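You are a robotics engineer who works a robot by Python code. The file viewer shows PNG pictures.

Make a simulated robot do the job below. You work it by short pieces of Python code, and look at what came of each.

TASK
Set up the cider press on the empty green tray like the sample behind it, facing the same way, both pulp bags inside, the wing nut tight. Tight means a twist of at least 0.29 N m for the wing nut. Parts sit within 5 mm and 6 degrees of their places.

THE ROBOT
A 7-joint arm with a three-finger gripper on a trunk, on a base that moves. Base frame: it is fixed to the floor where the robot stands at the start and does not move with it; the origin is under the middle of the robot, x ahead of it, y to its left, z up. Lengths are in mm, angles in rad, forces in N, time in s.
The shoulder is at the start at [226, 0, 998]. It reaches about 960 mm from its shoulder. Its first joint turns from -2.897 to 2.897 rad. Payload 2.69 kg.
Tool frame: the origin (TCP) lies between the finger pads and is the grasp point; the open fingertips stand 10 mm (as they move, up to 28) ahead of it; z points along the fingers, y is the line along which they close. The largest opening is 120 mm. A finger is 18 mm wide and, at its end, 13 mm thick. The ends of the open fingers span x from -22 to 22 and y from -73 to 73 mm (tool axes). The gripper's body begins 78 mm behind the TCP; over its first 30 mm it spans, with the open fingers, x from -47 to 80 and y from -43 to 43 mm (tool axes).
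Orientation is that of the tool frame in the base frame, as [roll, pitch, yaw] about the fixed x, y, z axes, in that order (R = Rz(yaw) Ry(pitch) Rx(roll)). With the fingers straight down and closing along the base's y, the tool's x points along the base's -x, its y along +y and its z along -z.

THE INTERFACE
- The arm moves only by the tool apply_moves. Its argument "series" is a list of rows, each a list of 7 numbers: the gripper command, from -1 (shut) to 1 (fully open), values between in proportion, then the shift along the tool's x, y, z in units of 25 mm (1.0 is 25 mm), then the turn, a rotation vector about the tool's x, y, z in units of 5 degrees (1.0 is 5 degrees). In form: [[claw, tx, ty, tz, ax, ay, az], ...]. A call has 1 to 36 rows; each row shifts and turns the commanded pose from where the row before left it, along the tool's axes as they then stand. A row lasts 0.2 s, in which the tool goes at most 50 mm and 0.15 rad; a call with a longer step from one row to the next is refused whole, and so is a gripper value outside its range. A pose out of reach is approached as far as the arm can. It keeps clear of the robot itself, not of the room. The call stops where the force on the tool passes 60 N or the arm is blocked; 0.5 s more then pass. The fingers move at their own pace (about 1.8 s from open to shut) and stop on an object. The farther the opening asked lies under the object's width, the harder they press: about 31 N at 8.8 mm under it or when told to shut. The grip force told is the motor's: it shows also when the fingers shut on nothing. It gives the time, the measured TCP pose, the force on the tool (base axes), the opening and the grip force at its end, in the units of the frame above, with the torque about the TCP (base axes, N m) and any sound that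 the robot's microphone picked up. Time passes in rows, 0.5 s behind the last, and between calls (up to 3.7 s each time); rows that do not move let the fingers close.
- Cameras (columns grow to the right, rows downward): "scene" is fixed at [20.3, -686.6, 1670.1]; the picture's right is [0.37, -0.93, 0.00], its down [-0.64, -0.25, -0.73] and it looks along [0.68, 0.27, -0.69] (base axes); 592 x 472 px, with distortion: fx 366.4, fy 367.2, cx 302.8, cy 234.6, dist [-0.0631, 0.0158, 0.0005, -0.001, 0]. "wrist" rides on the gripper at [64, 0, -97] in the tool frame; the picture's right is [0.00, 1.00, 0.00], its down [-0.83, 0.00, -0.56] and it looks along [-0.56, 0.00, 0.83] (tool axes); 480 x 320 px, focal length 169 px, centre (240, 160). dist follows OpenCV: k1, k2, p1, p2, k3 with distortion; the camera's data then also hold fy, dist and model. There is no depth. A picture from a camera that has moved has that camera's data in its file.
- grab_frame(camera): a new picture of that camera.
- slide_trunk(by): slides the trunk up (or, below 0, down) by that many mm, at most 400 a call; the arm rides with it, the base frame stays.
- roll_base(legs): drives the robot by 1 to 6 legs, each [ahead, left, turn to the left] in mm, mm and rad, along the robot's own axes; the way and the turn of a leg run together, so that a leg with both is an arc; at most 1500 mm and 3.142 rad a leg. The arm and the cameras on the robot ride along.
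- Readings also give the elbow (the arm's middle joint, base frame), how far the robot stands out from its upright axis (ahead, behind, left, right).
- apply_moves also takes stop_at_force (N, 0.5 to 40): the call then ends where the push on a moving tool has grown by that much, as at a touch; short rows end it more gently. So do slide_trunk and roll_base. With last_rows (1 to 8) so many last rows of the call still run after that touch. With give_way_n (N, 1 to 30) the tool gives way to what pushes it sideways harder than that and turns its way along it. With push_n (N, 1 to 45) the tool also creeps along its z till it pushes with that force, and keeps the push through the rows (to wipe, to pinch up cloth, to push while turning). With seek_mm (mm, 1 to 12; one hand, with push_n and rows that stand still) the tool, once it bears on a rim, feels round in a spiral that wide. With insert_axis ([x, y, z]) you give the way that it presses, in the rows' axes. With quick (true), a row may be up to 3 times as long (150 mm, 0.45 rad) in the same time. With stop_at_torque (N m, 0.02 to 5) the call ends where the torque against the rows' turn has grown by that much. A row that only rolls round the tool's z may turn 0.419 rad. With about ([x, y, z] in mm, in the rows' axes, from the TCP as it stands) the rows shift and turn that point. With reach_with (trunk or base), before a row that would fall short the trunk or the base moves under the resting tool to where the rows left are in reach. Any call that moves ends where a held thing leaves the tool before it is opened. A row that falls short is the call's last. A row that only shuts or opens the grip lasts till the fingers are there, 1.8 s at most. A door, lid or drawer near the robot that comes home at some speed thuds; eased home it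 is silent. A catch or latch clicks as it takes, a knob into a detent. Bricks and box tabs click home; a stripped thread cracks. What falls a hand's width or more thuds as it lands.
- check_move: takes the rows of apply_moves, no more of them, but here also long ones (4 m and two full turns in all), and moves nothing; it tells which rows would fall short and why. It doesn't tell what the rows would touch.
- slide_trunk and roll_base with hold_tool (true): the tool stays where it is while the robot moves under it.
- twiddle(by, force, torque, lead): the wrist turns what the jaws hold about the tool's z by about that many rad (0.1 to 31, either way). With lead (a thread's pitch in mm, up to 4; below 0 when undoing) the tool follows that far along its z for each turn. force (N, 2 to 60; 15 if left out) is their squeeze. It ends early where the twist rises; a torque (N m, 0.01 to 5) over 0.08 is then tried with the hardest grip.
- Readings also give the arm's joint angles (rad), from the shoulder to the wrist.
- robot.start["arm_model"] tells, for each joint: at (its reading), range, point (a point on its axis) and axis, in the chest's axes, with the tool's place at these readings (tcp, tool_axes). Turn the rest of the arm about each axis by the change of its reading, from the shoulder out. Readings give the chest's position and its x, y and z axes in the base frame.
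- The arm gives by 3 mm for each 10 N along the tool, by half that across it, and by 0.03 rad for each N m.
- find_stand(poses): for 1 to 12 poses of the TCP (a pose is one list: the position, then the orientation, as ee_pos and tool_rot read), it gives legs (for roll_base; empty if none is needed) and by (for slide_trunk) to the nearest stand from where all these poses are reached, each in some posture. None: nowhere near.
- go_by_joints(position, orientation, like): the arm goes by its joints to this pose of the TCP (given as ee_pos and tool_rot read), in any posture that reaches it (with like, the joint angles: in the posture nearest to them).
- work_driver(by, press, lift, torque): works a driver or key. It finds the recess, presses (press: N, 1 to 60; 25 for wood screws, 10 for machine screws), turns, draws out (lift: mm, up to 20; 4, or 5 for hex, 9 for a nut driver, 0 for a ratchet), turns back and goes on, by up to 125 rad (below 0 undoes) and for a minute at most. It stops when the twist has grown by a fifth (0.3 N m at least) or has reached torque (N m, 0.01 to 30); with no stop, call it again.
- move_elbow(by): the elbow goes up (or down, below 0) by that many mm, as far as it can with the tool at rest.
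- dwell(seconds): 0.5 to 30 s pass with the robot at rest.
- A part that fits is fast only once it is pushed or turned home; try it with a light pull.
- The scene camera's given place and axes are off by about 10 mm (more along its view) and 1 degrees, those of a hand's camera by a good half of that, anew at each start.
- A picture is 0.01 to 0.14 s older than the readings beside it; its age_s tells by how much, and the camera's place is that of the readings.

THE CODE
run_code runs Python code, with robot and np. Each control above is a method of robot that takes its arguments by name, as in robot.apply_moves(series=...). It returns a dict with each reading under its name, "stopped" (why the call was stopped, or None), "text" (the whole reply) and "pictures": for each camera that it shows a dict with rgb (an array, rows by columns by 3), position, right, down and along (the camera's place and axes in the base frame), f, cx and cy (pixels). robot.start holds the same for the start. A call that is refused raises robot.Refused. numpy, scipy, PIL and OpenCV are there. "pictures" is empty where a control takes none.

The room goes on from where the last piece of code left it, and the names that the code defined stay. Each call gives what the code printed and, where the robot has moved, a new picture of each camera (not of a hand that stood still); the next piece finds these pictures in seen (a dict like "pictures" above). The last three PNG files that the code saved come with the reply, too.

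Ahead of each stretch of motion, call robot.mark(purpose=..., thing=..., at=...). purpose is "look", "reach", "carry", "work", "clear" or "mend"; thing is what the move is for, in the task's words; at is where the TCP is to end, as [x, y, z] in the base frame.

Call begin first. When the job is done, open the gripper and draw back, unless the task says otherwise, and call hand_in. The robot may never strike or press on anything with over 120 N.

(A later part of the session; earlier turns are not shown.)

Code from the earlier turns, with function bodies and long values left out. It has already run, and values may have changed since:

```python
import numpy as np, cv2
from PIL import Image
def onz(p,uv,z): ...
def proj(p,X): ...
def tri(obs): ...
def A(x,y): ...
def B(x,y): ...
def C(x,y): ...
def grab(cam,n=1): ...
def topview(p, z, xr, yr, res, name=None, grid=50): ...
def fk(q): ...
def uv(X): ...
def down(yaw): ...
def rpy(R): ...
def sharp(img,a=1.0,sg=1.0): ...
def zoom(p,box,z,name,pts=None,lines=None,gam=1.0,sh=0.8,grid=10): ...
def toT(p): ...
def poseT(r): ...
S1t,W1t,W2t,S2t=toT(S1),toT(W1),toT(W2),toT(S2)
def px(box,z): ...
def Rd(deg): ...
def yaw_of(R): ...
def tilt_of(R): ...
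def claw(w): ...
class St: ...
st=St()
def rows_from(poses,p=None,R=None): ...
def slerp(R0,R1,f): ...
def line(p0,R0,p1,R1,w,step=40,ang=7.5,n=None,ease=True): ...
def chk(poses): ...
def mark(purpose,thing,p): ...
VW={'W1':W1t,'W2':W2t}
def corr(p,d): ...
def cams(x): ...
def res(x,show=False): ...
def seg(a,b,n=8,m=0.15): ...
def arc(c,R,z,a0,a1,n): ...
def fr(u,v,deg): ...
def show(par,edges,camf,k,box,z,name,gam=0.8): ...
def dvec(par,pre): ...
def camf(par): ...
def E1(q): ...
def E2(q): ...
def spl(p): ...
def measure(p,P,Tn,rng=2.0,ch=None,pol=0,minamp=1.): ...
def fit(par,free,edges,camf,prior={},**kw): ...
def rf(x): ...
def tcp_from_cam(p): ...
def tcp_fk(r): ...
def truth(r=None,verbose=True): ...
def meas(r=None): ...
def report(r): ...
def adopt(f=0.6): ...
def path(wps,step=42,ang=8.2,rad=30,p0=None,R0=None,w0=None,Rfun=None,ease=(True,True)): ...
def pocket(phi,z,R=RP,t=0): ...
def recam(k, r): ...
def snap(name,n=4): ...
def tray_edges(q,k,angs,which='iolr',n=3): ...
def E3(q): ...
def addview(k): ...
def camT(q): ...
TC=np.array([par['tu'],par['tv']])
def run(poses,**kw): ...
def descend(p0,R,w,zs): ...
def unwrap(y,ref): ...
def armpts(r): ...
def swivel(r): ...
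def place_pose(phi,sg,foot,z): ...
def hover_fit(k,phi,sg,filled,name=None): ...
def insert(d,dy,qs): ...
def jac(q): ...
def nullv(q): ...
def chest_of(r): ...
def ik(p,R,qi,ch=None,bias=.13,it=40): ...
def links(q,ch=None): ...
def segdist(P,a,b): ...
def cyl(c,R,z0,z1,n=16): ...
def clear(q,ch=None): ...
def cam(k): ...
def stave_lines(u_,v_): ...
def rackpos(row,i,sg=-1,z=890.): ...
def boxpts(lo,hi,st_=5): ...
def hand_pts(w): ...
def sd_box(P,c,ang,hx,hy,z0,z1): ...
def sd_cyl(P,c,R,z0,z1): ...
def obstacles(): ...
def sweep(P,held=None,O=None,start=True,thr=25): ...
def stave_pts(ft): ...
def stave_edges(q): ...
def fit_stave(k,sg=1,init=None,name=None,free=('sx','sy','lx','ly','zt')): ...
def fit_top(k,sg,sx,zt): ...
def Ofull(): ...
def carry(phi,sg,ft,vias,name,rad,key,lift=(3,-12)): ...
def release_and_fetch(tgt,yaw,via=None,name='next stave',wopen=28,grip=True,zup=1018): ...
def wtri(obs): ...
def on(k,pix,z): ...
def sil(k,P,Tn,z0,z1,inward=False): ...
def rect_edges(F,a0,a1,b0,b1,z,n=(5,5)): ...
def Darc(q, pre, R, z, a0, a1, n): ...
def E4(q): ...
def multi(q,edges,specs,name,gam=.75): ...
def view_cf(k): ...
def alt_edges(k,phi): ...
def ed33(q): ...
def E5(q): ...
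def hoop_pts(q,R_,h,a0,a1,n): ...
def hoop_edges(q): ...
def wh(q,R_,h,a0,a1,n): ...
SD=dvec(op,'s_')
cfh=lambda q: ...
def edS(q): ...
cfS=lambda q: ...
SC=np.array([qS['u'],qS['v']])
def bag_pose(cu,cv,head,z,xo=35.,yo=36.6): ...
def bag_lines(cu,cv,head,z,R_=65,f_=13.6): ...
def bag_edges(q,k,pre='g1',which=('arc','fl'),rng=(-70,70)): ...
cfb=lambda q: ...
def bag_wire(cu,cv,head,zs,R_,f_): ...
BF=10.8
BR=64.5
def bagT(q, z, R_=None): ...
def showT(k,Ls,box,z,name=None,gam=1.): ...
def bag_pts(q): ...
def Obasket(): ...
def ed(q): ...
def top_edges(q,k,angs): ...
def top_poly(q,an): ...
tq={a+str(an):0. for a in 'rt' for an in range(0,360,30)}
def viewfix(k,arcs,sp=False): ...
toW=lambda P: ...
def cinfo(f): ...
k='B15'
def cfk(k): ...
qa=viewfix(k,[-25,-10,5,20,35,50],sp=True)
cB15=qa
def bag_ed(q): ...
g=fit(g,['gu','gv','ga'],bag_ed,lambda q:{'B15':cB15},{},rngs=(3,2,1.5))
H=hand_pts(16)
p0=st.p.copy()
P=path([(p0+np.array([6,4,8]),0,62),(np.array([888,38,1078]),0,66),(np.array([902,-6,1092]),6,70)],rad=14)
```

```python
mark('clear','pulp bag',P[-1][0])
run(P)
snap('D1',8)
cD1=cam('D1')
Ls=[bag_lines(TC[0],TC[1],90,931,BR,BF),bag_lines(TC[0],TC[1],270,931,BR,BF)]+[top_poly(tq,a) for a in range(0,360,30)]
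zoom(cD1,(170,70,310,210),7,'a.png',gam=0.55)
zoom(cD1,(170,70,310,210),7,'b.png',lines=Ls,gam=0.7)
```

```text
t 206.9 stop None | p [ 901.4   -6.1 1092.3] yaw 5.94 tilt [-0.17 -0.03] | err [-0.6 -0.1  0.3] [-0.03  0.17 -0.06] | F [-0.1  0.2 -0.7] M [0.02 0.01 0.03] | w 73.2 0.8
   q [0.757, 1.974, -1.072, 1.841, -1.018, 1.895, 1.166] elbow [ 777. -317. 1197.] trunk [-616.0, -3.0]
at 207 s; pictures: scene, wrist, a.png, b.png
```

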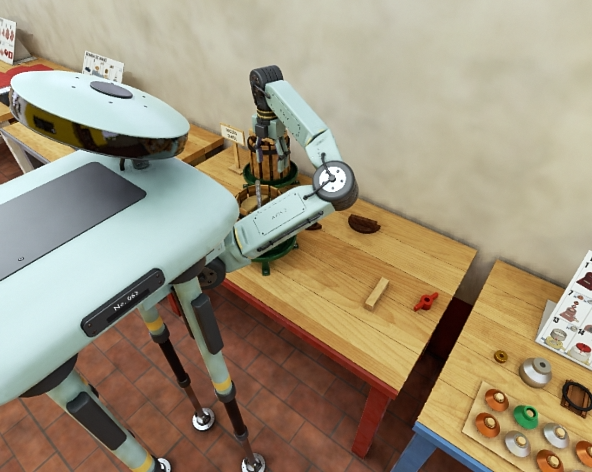

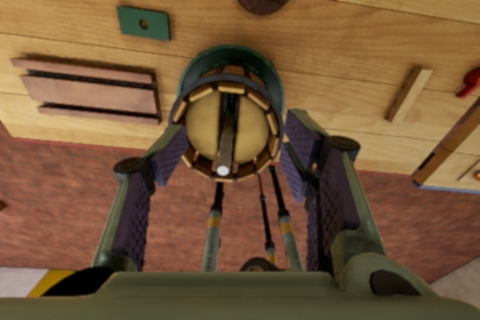

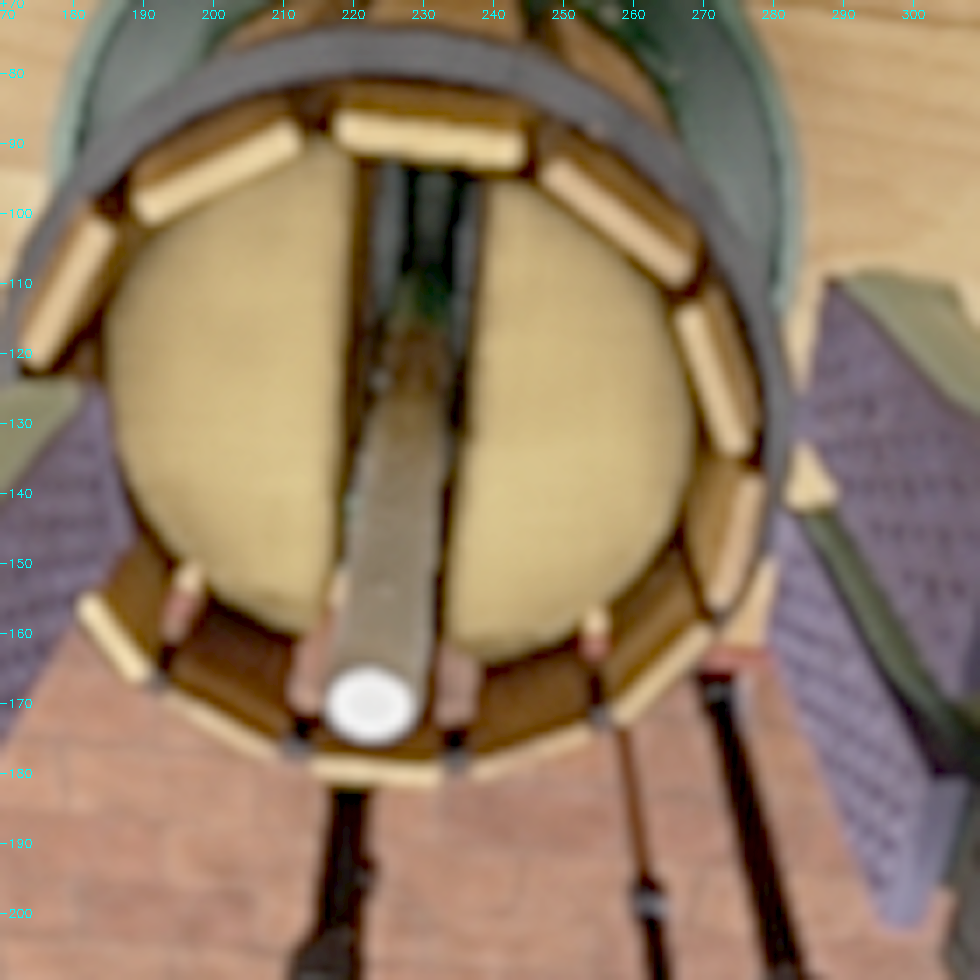

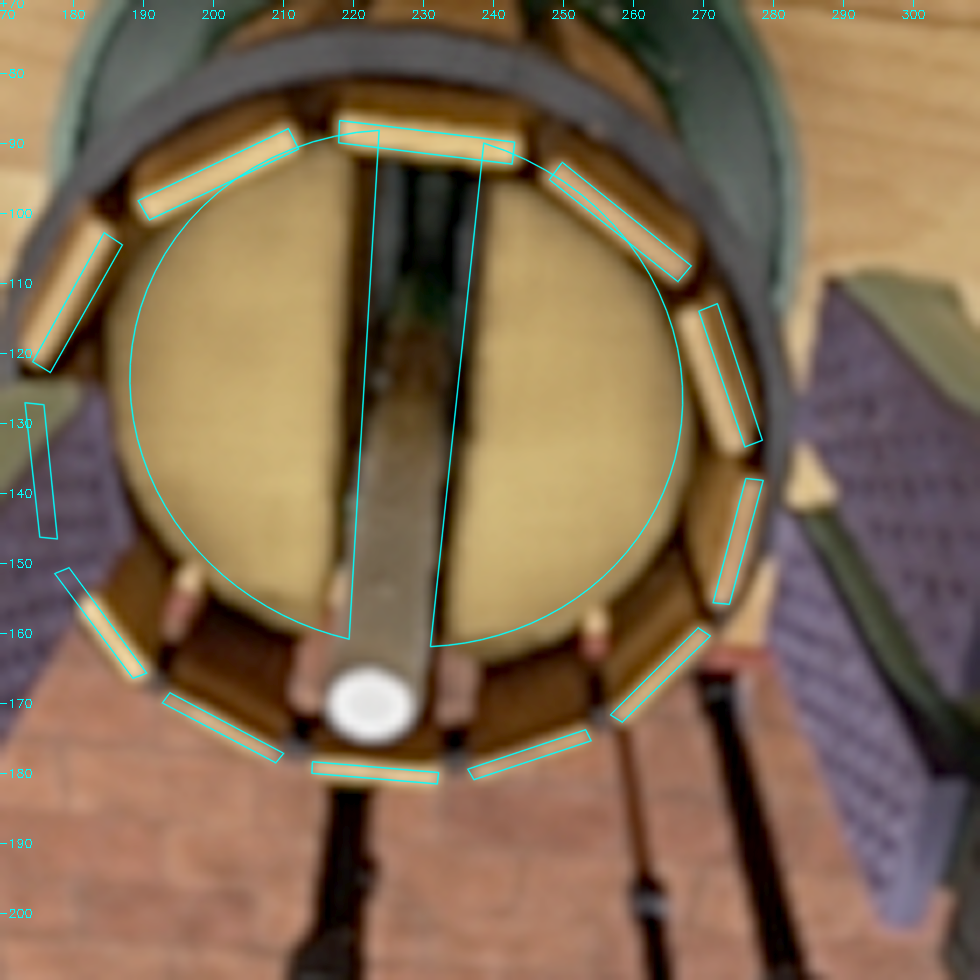

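```python
cD1=viewfix('D1',[-60,-40,-20,0,20,40],sp=True)
CC={'B15':cB15,'D1':cD1}
def bag_ed2(q):
    E=[]
    F=fr(q['gu'],q['gv'],q['ga'])
    E.append(('B15','flat',seg(F(q['gf'],-50,q['gz']),F(q['gf'],50,q['gz']),12,0.05),{}))
    for a0,a1 in [(-25,5),(5,40),(40,65)]:
        E.append(('B15','arc%d'%a0,arc((q['gu'],q['gv']),q['gR'],q['gz'],q['ga']+a0,q['ga']+a1,6),{}))
    E.append(('D1','flat',seg(F(q['gf'],-50,q['gz']),F(q['gf'],35,q['gz']),12,0.05),{}))
    for a0,a1 in [(-35,-5),(25,40),(52,70)]:
        E.append(('D1','arc%d'%a0,arc((q['gu'],q['gv']),q['gR'],q['gz'],q['ga']+a0,q['ga']+a1,6),{}))
    F=fr(q['hu'],q['hv'],q['ha'])
    E.append(('D1','flat1',seg(F(q['gf'],-50,q['hz']),F(q['gf'],50,q['hz']),12,0.05),{}))
    for a0,a1 in [(-70,-52),(-38,-5),(-5,20)]:
        E.append(('D1','arc1%d'%a0,arc((q['hu'],q['hv']),q['gR'],q['hz'],q['ha']+a0,q['ha']+a1,6),{}))
    return E
g=dict(gu=843.2,gv=6.4,ga=89.7,gf=BF,gR=BR,gz=931,hu=TC[0]-1,hv=TC[1]-2,ha=268,hz=931)
g=fit(g,['gu','gv','ga','gz','hu','hv','ha','gf'],bag_ed2,lambda q:CC,{},rngs=(2,1.5,1.2))
print({k:round(float(v),1) for k,v in g.items()}, 'bag2',g['gu']-TC[0],g['gv']-TC[1],'bag1',g['hu']-TC[0],g['hv']-TC[1])
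# profile across the gap at floor level
from scipy.ndimage import map_coordinates
def prof(c,P0,P1,n=61):
    X=np.linspace(P0,P1,n); uv=proj(c,X)
    return X,np.stack([map_coordinates(c['rgb'][...,i].astype(float),[uv[:,1],uv[:,0]],order=3) for i in range(3)],1)
acc=0
for u in np.arange(862,880,2):
    X,pr=prof(cD1,[u,TC[1]+30,821.5],[u,TC[1]-30,821.5],41); acc=acc+pr/9
for x,p in zip(X,acc): print(round(x[1]-TC[1],1),p.round(0))
topview(cD1,821.5,(800,900),(-50,50),0.125,'a.png',grid=10)
```

```text
du=0.69(0.32)  dv=-0.08(0.27)  dz=0.41(0.37)  ra=0.05(0.05)  rb=-0.03(0.06)  rc=-0.00(0.15)
edges 7 off: []
gu=843.84(0.78)  gv=4.40(0.31)  ga=89.61(0.31)  gz=933.56(1.12)  hu=844.11(0.98)  hv=-0.72(0.27)  ha=272.14(0.74)  gf=14.17(0.35)
edges 12 off: ['B15/arc-25:0.65', 'B15/arc5:-0.40', 'D1/flat:-0.33', 'D1/arc52:0.49', 'D1/arc1-38:-0.51']
{'gu': 843.8, 'gv': 4.4, 'ga': 89.6, 'gf': 14.2, 'gR': 64.5, 'gz': 933.6, 'hu': 844.1, 'hv': -0.7, 'ha': 272.1, 'hz': 931.0} bag2 0.18213698232352726 2.8292842765427233 bag1 0.45175905283508655 -2.296624055143317
30.0 [125.  95.  51.]
28.5 [114.  86.  45.]
27.0 [100.  74.  36.]
25.5 [81. 57. 24.]
24.0 [61. 39. 12.]
22.5 [45. 26.  4.]
21.0 [38. 20.  2.]
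19.5 [34. 19.  5.]
18.0 [32. 21.  9.]
16.5 [33. 25. 16.]
15.0 [35. 30. 23.]
13.5 [35. 33. 27.]
12.0 [32. 32. 27.]
10.5 [26. 25. 20.]
9.0 [17. 16. 10.]
7.5 [10. 10.  3.]
6.0 [11. 10.  3.]
4.5 [16. 15.  7.]
3.0 [20. 20. 12.]
1.5 [22. 22. 14.]
-0.0 [23. 23. 15.]
-1.5 [21. 21. 13.]
-3.0 [17. 17. 10.]
-4.5 [11. 11.  5.]
-6.0 [7. 7. 2.]
-7.5 [8. 7. 2.]
-9.0 [13. 11.  6.]
-10.5 [21. 18. 11.]
-12.0 [29. 22. 14.]
-13.5 [35. 25. 12.]
-15.0 [45. 31. 12.]
-16.5 [60. 42. 18.]
-18.0 [79. 57. 28.]
-19.5 [96. 72. 37.]
-21.0 [107.  80.  43.]
-22.5 [111.  84.  44.]
-24.0 [111.  84.  44.]
-25.5 [111.  84.  45.]
-27.0 [109.  82.  44.]
-28.5 [106.  79.  41.]
-30.0 [105.  78.  39.]
at 207 s; pictures: a.png
```

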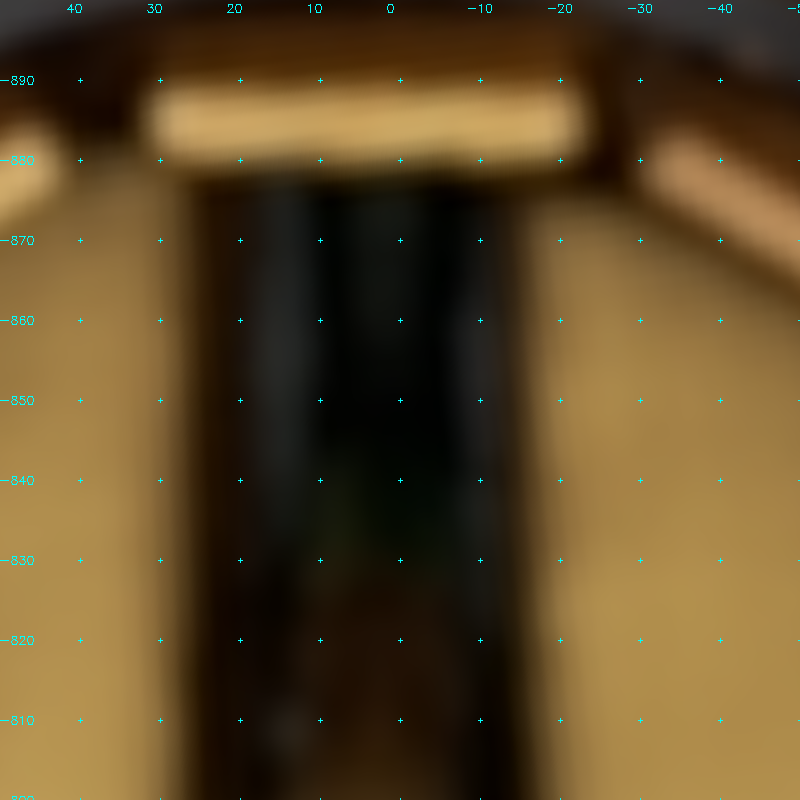

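```python
for k in VW:
    if k.startswith('S'): continue
    c=cam(k); X=np.array([[SC[0],SC[1],1000.]])
    d=(X[0]-c['position']); 
    if d@c['along']<50: continue
    uv=proj(c,X)[0]
    if 10<uv[0]<470 and 5<uv[1]<275: print(k,uv.round(0),round(np.linalg.norm(d)),'depth',round(d@c['along']),c['position'].round(0))
print(globals().get('S1t',{}).keys())
```

```text
W2 [319. 242.] 476 depth 395 [ 784.   55. 1220.]
W3 [161. 273.] 444 depth 344 [ 774.   98. 1159.]
B4 [356. 260.] 533 depth 395 [ 752.  -33. 1200.]
dict_keys(['position', 'right', 'down', 'along', 'f', 'cx', 'cy', 'fy', 'dist', 'model', 'age_s', 'rgb', '_splA'])
at 207 s; pictures: none, as the robot has not moved
```

```python
ims=[]
for k in ['W2','W3','B4']:
    c=cam(k); uv=proj(c,[[SC[0],SC[1],1000.]])[0]
    x,y=int(uv[0]),int(uv[1]); 
    zoom(c,(x-45,max(0,min(y-40,240)),x+45,max(0,min(y-40,240))+80),7,'t.png',gam=0.7)
    ims.append(np.array(Image.open('t.png'))[::-1,::-1])
Image.fromarray(np.hstack(ims)).save('a.png')
c=corr(S1t,SD); uv=proj(c,[[SC[0],SC[1],980.]])[0]; print(uv)
x,y=int(uv[0]),int(uv[1]); zoom(c,(x-35,y-35,x+35,y+35),13,'b.png',gam=0.7)
```

```text
[267.918 135.446]
at 207 s; pictures: t.png, a.png, b.png
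```

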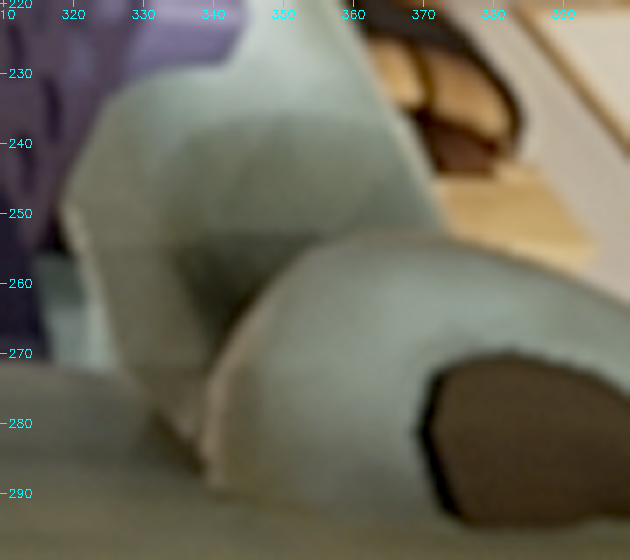

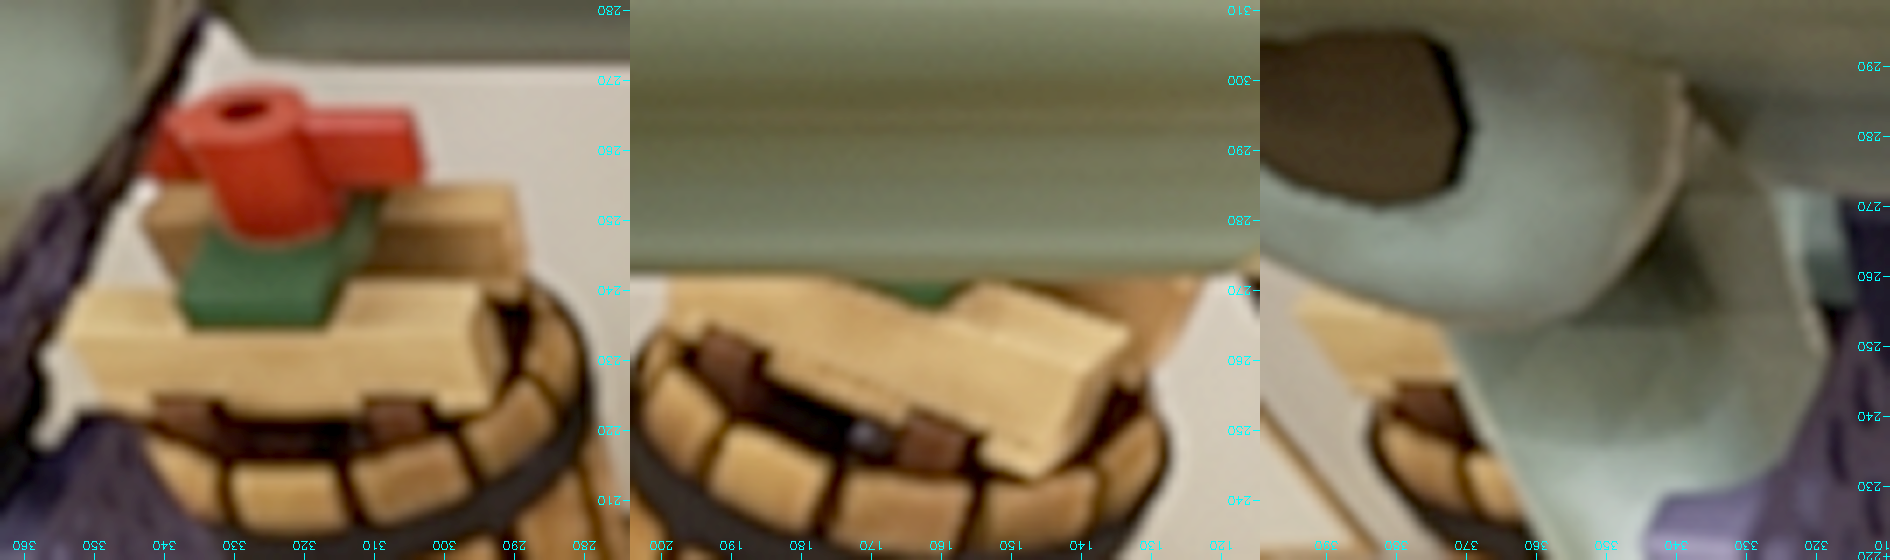

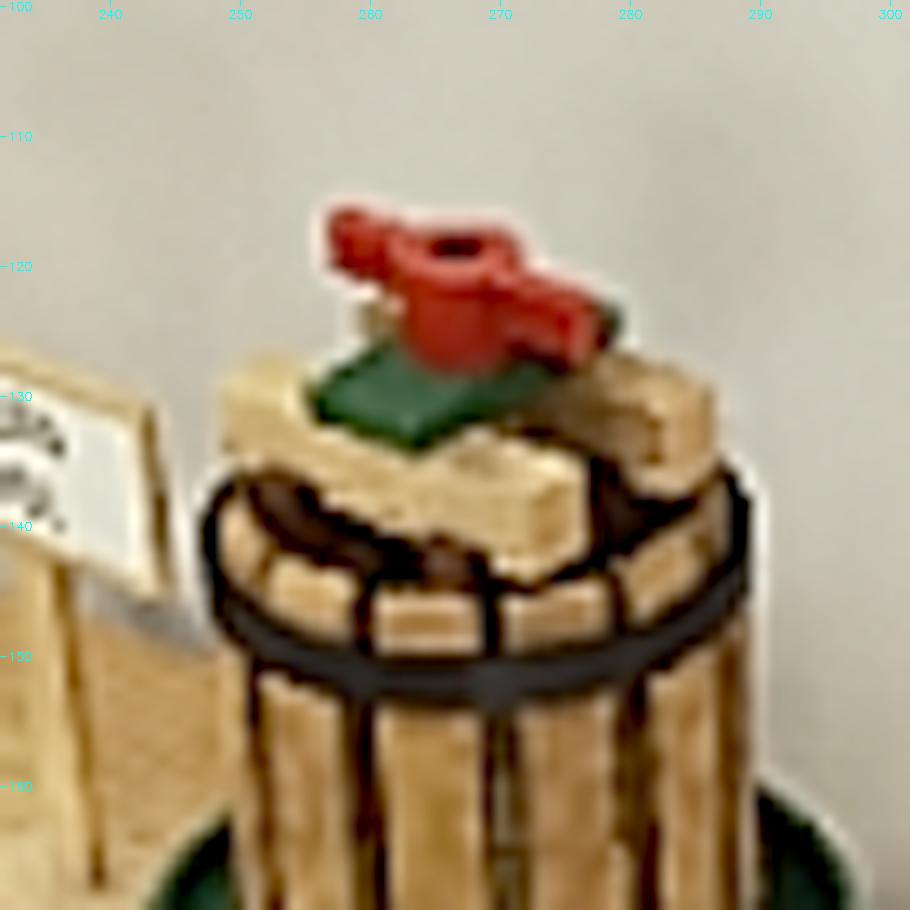

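```python
def views_of(X,margin=8,ymax=268,top=8):
    out=[]
    for k in VW:
        if k.startswith('S'): continue
        c=cam(k); d=(np.array(X,float)-c['position'])
        if d@c['along']<50: continue
        uv=proj(c,[X])[0]
        if margin<uv[0]<480-margin and margin<uv[1]<ymax: out.append((round(float(d@c['along'])),k,uv.round(0),c['position'].round(0)))
    return sorted(out,key=lambda x:x[0])[:top]
def sheet(X,ks,name,half=70,size=450,gam=0.6,cols=3):
    ims=[]
    for k in ks:
        c=cam(k) if not k.startswith('S') else corr(VW[k],SD)
        d=(np.array(X,float)-c['position'])@c['along']; uv=proj(c,[X])[0]
        r=half*c['f']/d
        img=c['rgb'].astype(np.float32)
        M=np.array([[2*r/size,0,uv[0]-r],[0,2*r/size,uv[1]-r]])
        im=cv2.warpAffine(img,M,(size,size),flags=cv2.INTER_CUBIC|cv2.WARP_INVERSE_MAP)
        im=(np.clip(im/255,0,1)**gam*255).astype(np.uint8)
        if not k.startswith('S'): im=np.ascontiguousarray(im[::-1,::-1])
        cv2.putText(im,k,(5,18),0,0.6,(0,255,255),1)
        ims.append(im)
    while len(ims)%cols: ims.append(np.zeros_like(ims[0]))
    Image.fromarray(np.vstack([np.hstack(ims[i:i+cols]) for i in range(0,len(ims),cols)])).save(name)
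for nm,X in [('b1',(1050,-31,775)),('b2',(1163,-222,775)),('k1',(902,-426,760)),('k2',(1198,-15,760)),('nut',(958,-561,765)),('pl',(973,191,755))]:
    print(nm); 
    for v in views_of(X,top=9): print('  ',v)
sheet((1050,-31,775),[v[1] for v in views_of((1050,-31,775),top=9)],'a.png')
sheet((1163,-222,775),[v[1] for v in views_of((1163,-222,775),top=9)],'b.png')
sheet((902,-426,760),[v[1] for v in views_of((902,-426,760),top=9)],'c.png',half=80)
```

```text
b1
   (241, 'W25', array([429.,  39.]), array([ 810.,   92., 1070.]))
   (269, 'W7', array([318., 115.]), array([ 923.,   59., 1038.]))
   (296, 'W6', array([312., 109.]), array([ 923.,   58., 1071.]))
   (299, 'W23', array([397., 115.]), array([ 771.,   66., 1066.]))
   (318, 'W13', array([174., 133.]), array([ 876.,  -89., 1068.]))
   (323, 'W11', array([281., 165.]), array([ 887.,   90., 1038.]))
   (347, 'W10', array([279., 157.]), array([ 884.,   88., 1067.]))
   (356, 'W21', array([351., 159.]), array([ 748.,   18., 1072.]))
   (369, 'W15', array([212., 169.]), array([ 830.,  -93., 1072.]))
b2
   (256, 'W13', array([30., 65.]), array([ 876.,  -89., 1068.]))
   (367, 'W15', array([110., 169.]), array([ 830.,  -93., 1072.]))
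   (376, 'W7', array([346., 200.]), array([ 923.,   59., 1038.]))
   (403, 'W6', array([340., 189.]), array([ 923.,   58., 1071.]))
   (406, 'W23', array([402., 193.]), array([ 771.,   66., 1066.]))
   (446, 'W11', array([270., 233.]), array([ 887.,   90., 1038.]))
   (456, 'W17', array([182., 216.]), array([ 781.,  -73., 1069.]))
   (470, 'W10', array([268., 224.]), array([ 884.,   88., 1067.]))
   (476, 'W19b', array([250., 240.]), array([ 753.,  -29., 1045.]))
k1
   (153, 'H2', array([150., 190.]), array([ 817., -321.,  873.]))
   (165, 'B2', array([378.,  45.]), array([ 768., -443.,  959.]))
   (174, 'H1', array([161., 171.]), array([ 819., -321.,  899.]))
   (199, 'B3', array([353.,  46.]), array([ 769., -442.,  999.]))
   (202, 'B8', array([ 92., 114.]), array([1054., -316.,  960.]))
   (204, 'B1', array([352.,  41.]), array([ 766., -449., 1009.]))
   (242, 'B7', array([114., 104.]), array([1060., -317., 1005.]))
   (320, 'W17', array([ 52., 120.]), array([ 781.,  -73., 1069.]))
   (361, 'B5', array([ 52., 129.]), array([ 749.,  -28., 1099.]))
k2
   (274, 'W7', array([408., 103.]), array([ 923.,   59., 1038.]))
   (300, 'W6', array([394.,  97.]), array([ 923.,   58., 1071.]))
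   (370, 'W11', array([338., 183.]), array([ 887.,   90., 1038.]))
   (379, 'W13', array([130., 166.]), array([ 876.,  -89., 1068.]))
   (384, 'W28', array([416., 229.]), array([792., 324., 989.]))
   (394, 'W10', array([332., 176.]), array([ 884.,   88., 1067.]))
   (403, 'W21', array([395., 177.]), array([ 748.,   18., 1072.]))
   (407, 'W12', array([379., 241.]), array([862., 372., 988.]))
   (411, 'W26', array([405., 241.]), array([791., 373., 989.]))
nut
   (197, 'H2', array([ 70., 248.]), array([ 817., -321.,  873.]))
   (218, 'H1', array([ 86., 228.]), array([ 819., -321.,  899.]))
   (240, 'B2', array([362., 165.]), array([ 768., -443.,  959.]))
   (273, 'B3', array([347., 152.]), array([ 769., -442.,  999.]))
   (278, 'B1', array([347., 145.]), array([ 766., -449., 1009.]))
   (279, 'B8', array([145., 201.]), array([1054., -316.,  960.]))
   (318, 'B7', array([156., 183.]), array([1060., -317., 1005.]))
   (432, 'H3', array([155., 148.]), array([ 802., -299., 1141.]))
   (447, 'H5', array([ 71., 187.]), array([ 769.,  -57., 1102.]))
pl
   (183, 'W8', array([128.,  29.]), array([855., 207., 987.]))
   (209, 'W5', array([144.,  76.]), array([855., 160., 986.]))
   (211, 'W31', array([88., 75.]), array([784., 159., 990.]))
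   (214, 'W9', array([145.,  31.]), array([ 855.,  208., 1025.]))
   (236, 'W10', array([331.,  10.]), array([ 884.,   88., 1067.]))
   (245, 'W21', array([434.,  18.]), array([ 748.,   18., 1072.]))
   (268, 'W30', array([119.,  69.]), array([ 785.,  160., 1060.]))
   (268, 'B15', array([138.,  18.]), array([ 937.,   31., 1103.]))
   (269, 'B13', array([138.,  18.]), array([ 937.,   31., 1105.]))
at 207 s; pictures: a.png, b.png, c.png
```

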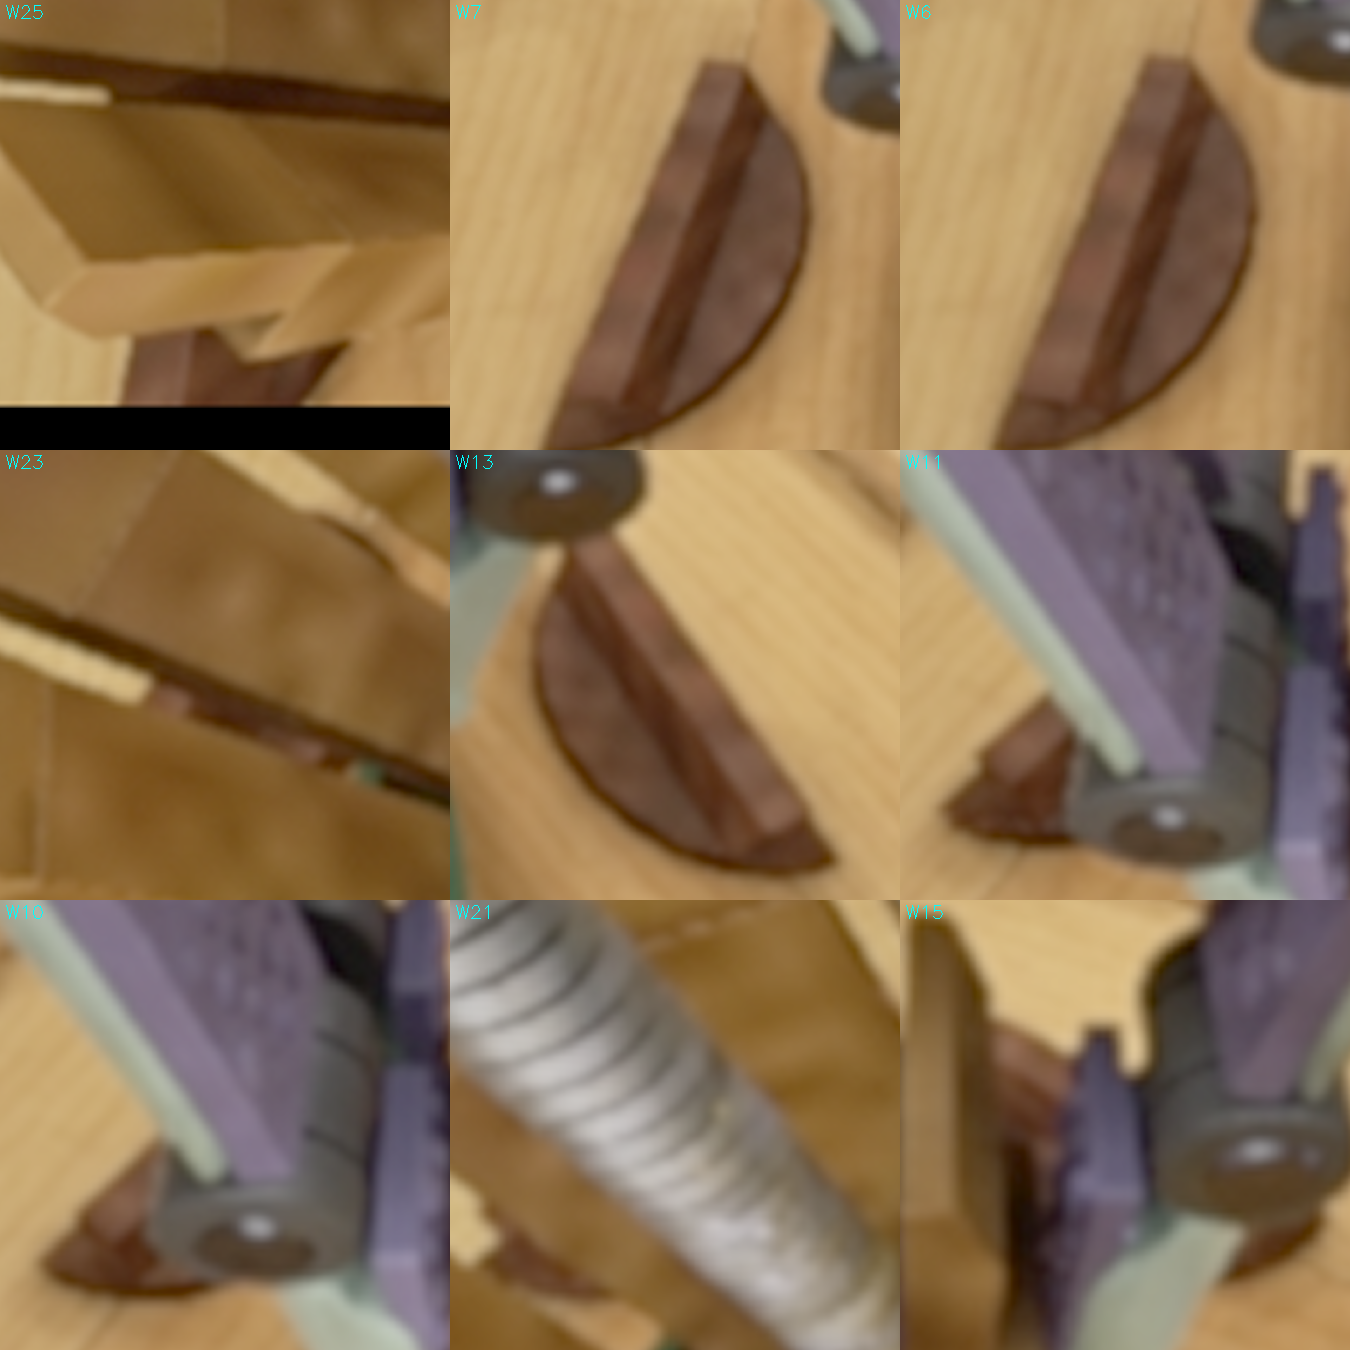

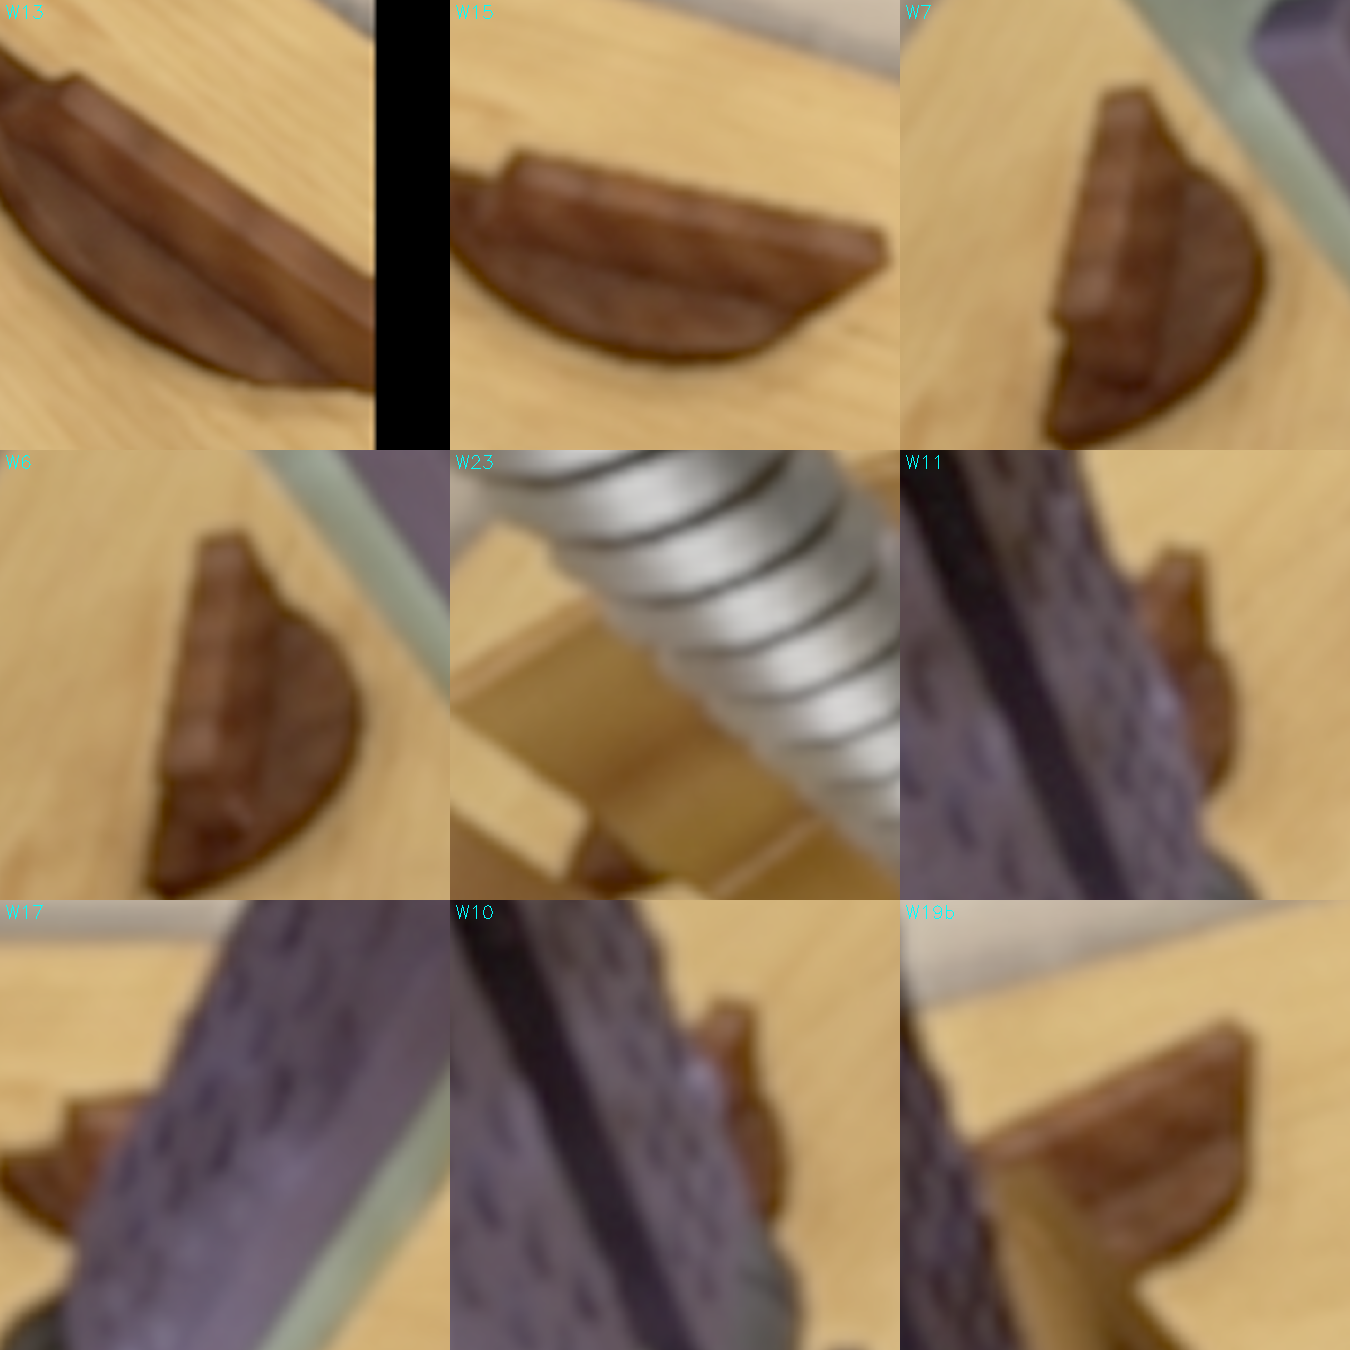

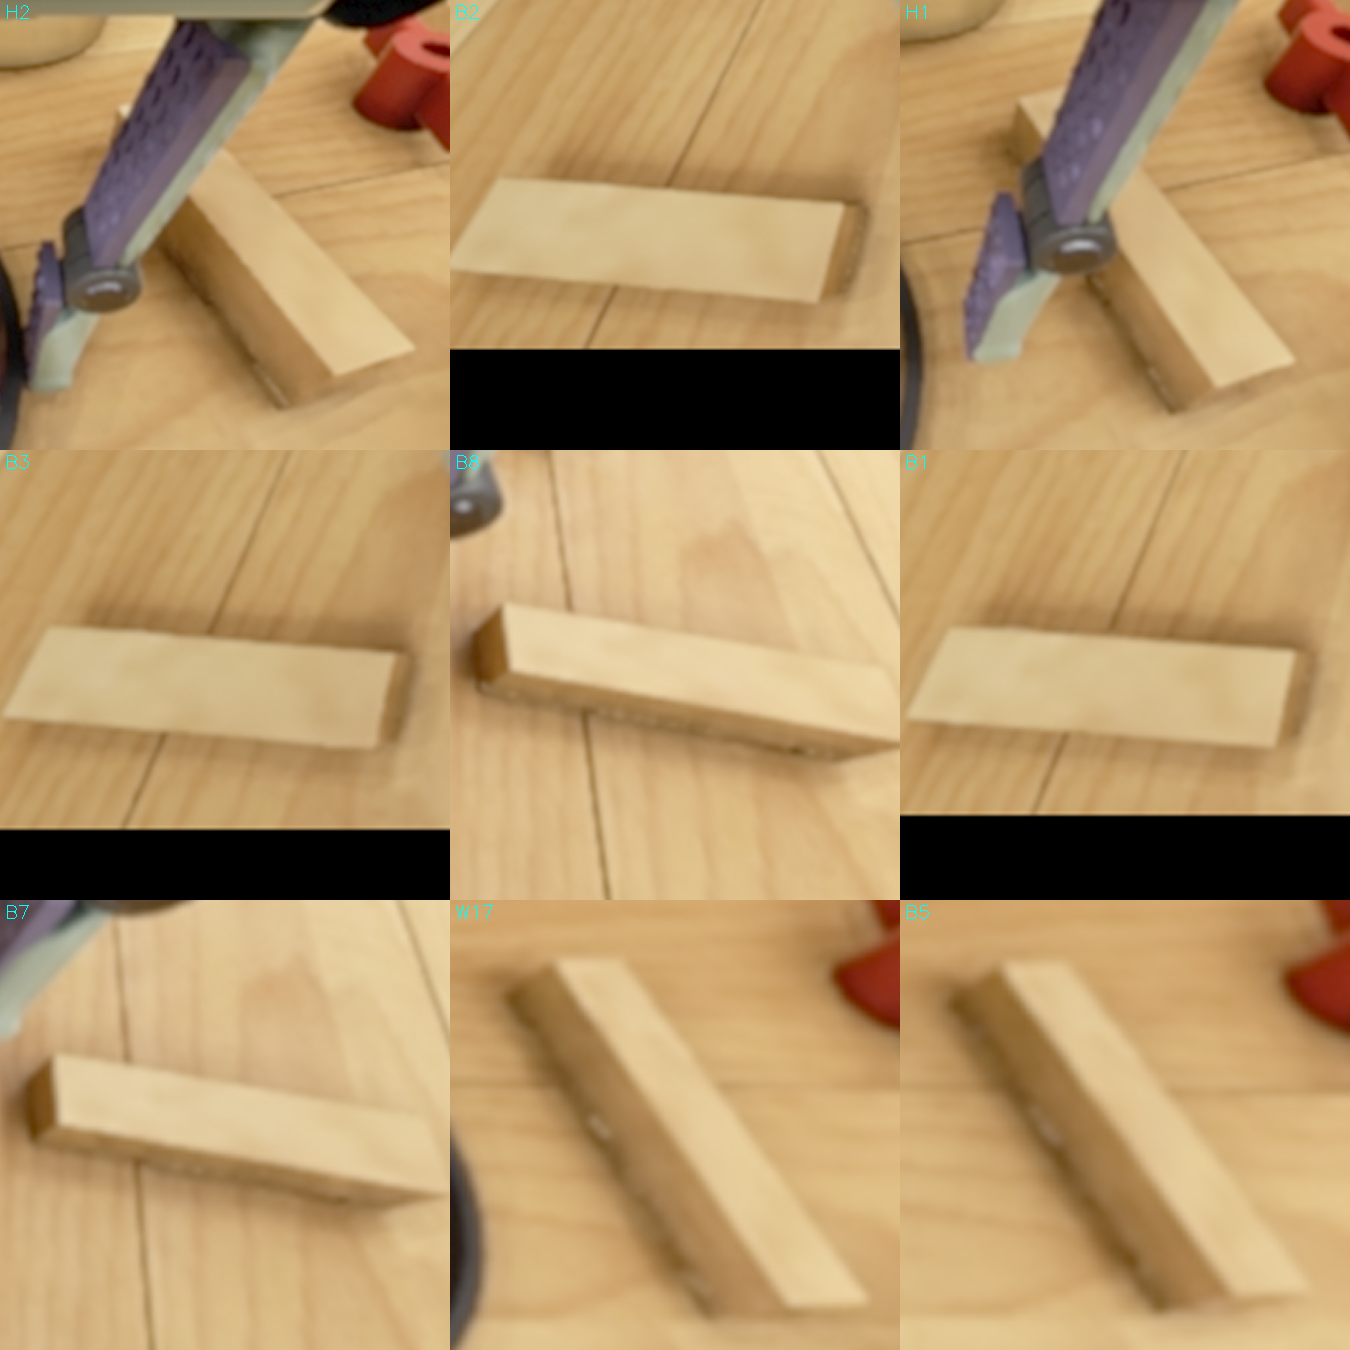

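```python
def boxl(F,a0,a1,b0,b1,z0,z1):
    c=[(a0,b0),(a1,b0),(a1,b1),(a0,b1),(a0,b0)]
    L=[np.array([F(a,b,z) for a,b in c]) for z in (z0,z1)]
    L+=[np.array([F(a,b,z0),F(a,b,z1)]) for a,b in c[:4]]
    return L
def circ(c,R,z,n=40):
    t=np.linspace(0,2*np.pi,n); return np.stack([c[0]+R*np.cos(t),c[1]+R*np.sin(t),np.full(n,z)],1)
sm=dict(su=SC[0],sv=SC[1],sa=0,kf=-30,kb=30,kW=13,kL=62,k0=972,k1=1000,pL=48,pW=22,p1=1010,nR=17,n1=1048)
def sample_lines(q):
    F=fr(q['su'],q['sv'],q['sa'])
    L=boxl(F,q['kf']-q['kW'],q['kf']+q['kW'],-q['kL'],q['kL'],q['k0'],q['k1'])+boxl(F,q['kb']-q['kW'],q['kb']+q['kW'],-q['kL'],q['kL'],q['k0'],q['k1'])
    L+=boxl(F,-q['pL'],q['pL'],-q['pW'],q['pW'],q['k1'],q['p1'])
    L+=[circ((q['su'],q['sv']),q['nR'],z) for z in (q['p1'],q['n1'])]
    L+=[circ((q['su'],q['sv']),86.3,z) for z in (943.5,960.3)]
    return L
SCAM={'W2':cam('W2'),'W3':cam('W3'),'B4':cam('B4'),'S1':corr(S1t,SD)}
zoom(SCAM['W2'],(270,195,370,280),11,'a.png',lines=sample_lines(sm),gam=0.7)
zoom(SCAM['S1'],(235,105,305,165),15,'b.png',lines=sample_lines(sm),gam=0.7)
zoom(SCAM['W3'],(115,215,215,280),11,'c.png',lines=sample_lines(sm),gam=0.7)
```

```text
at 207 s; pictures: a.png, b.png, c.png
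```

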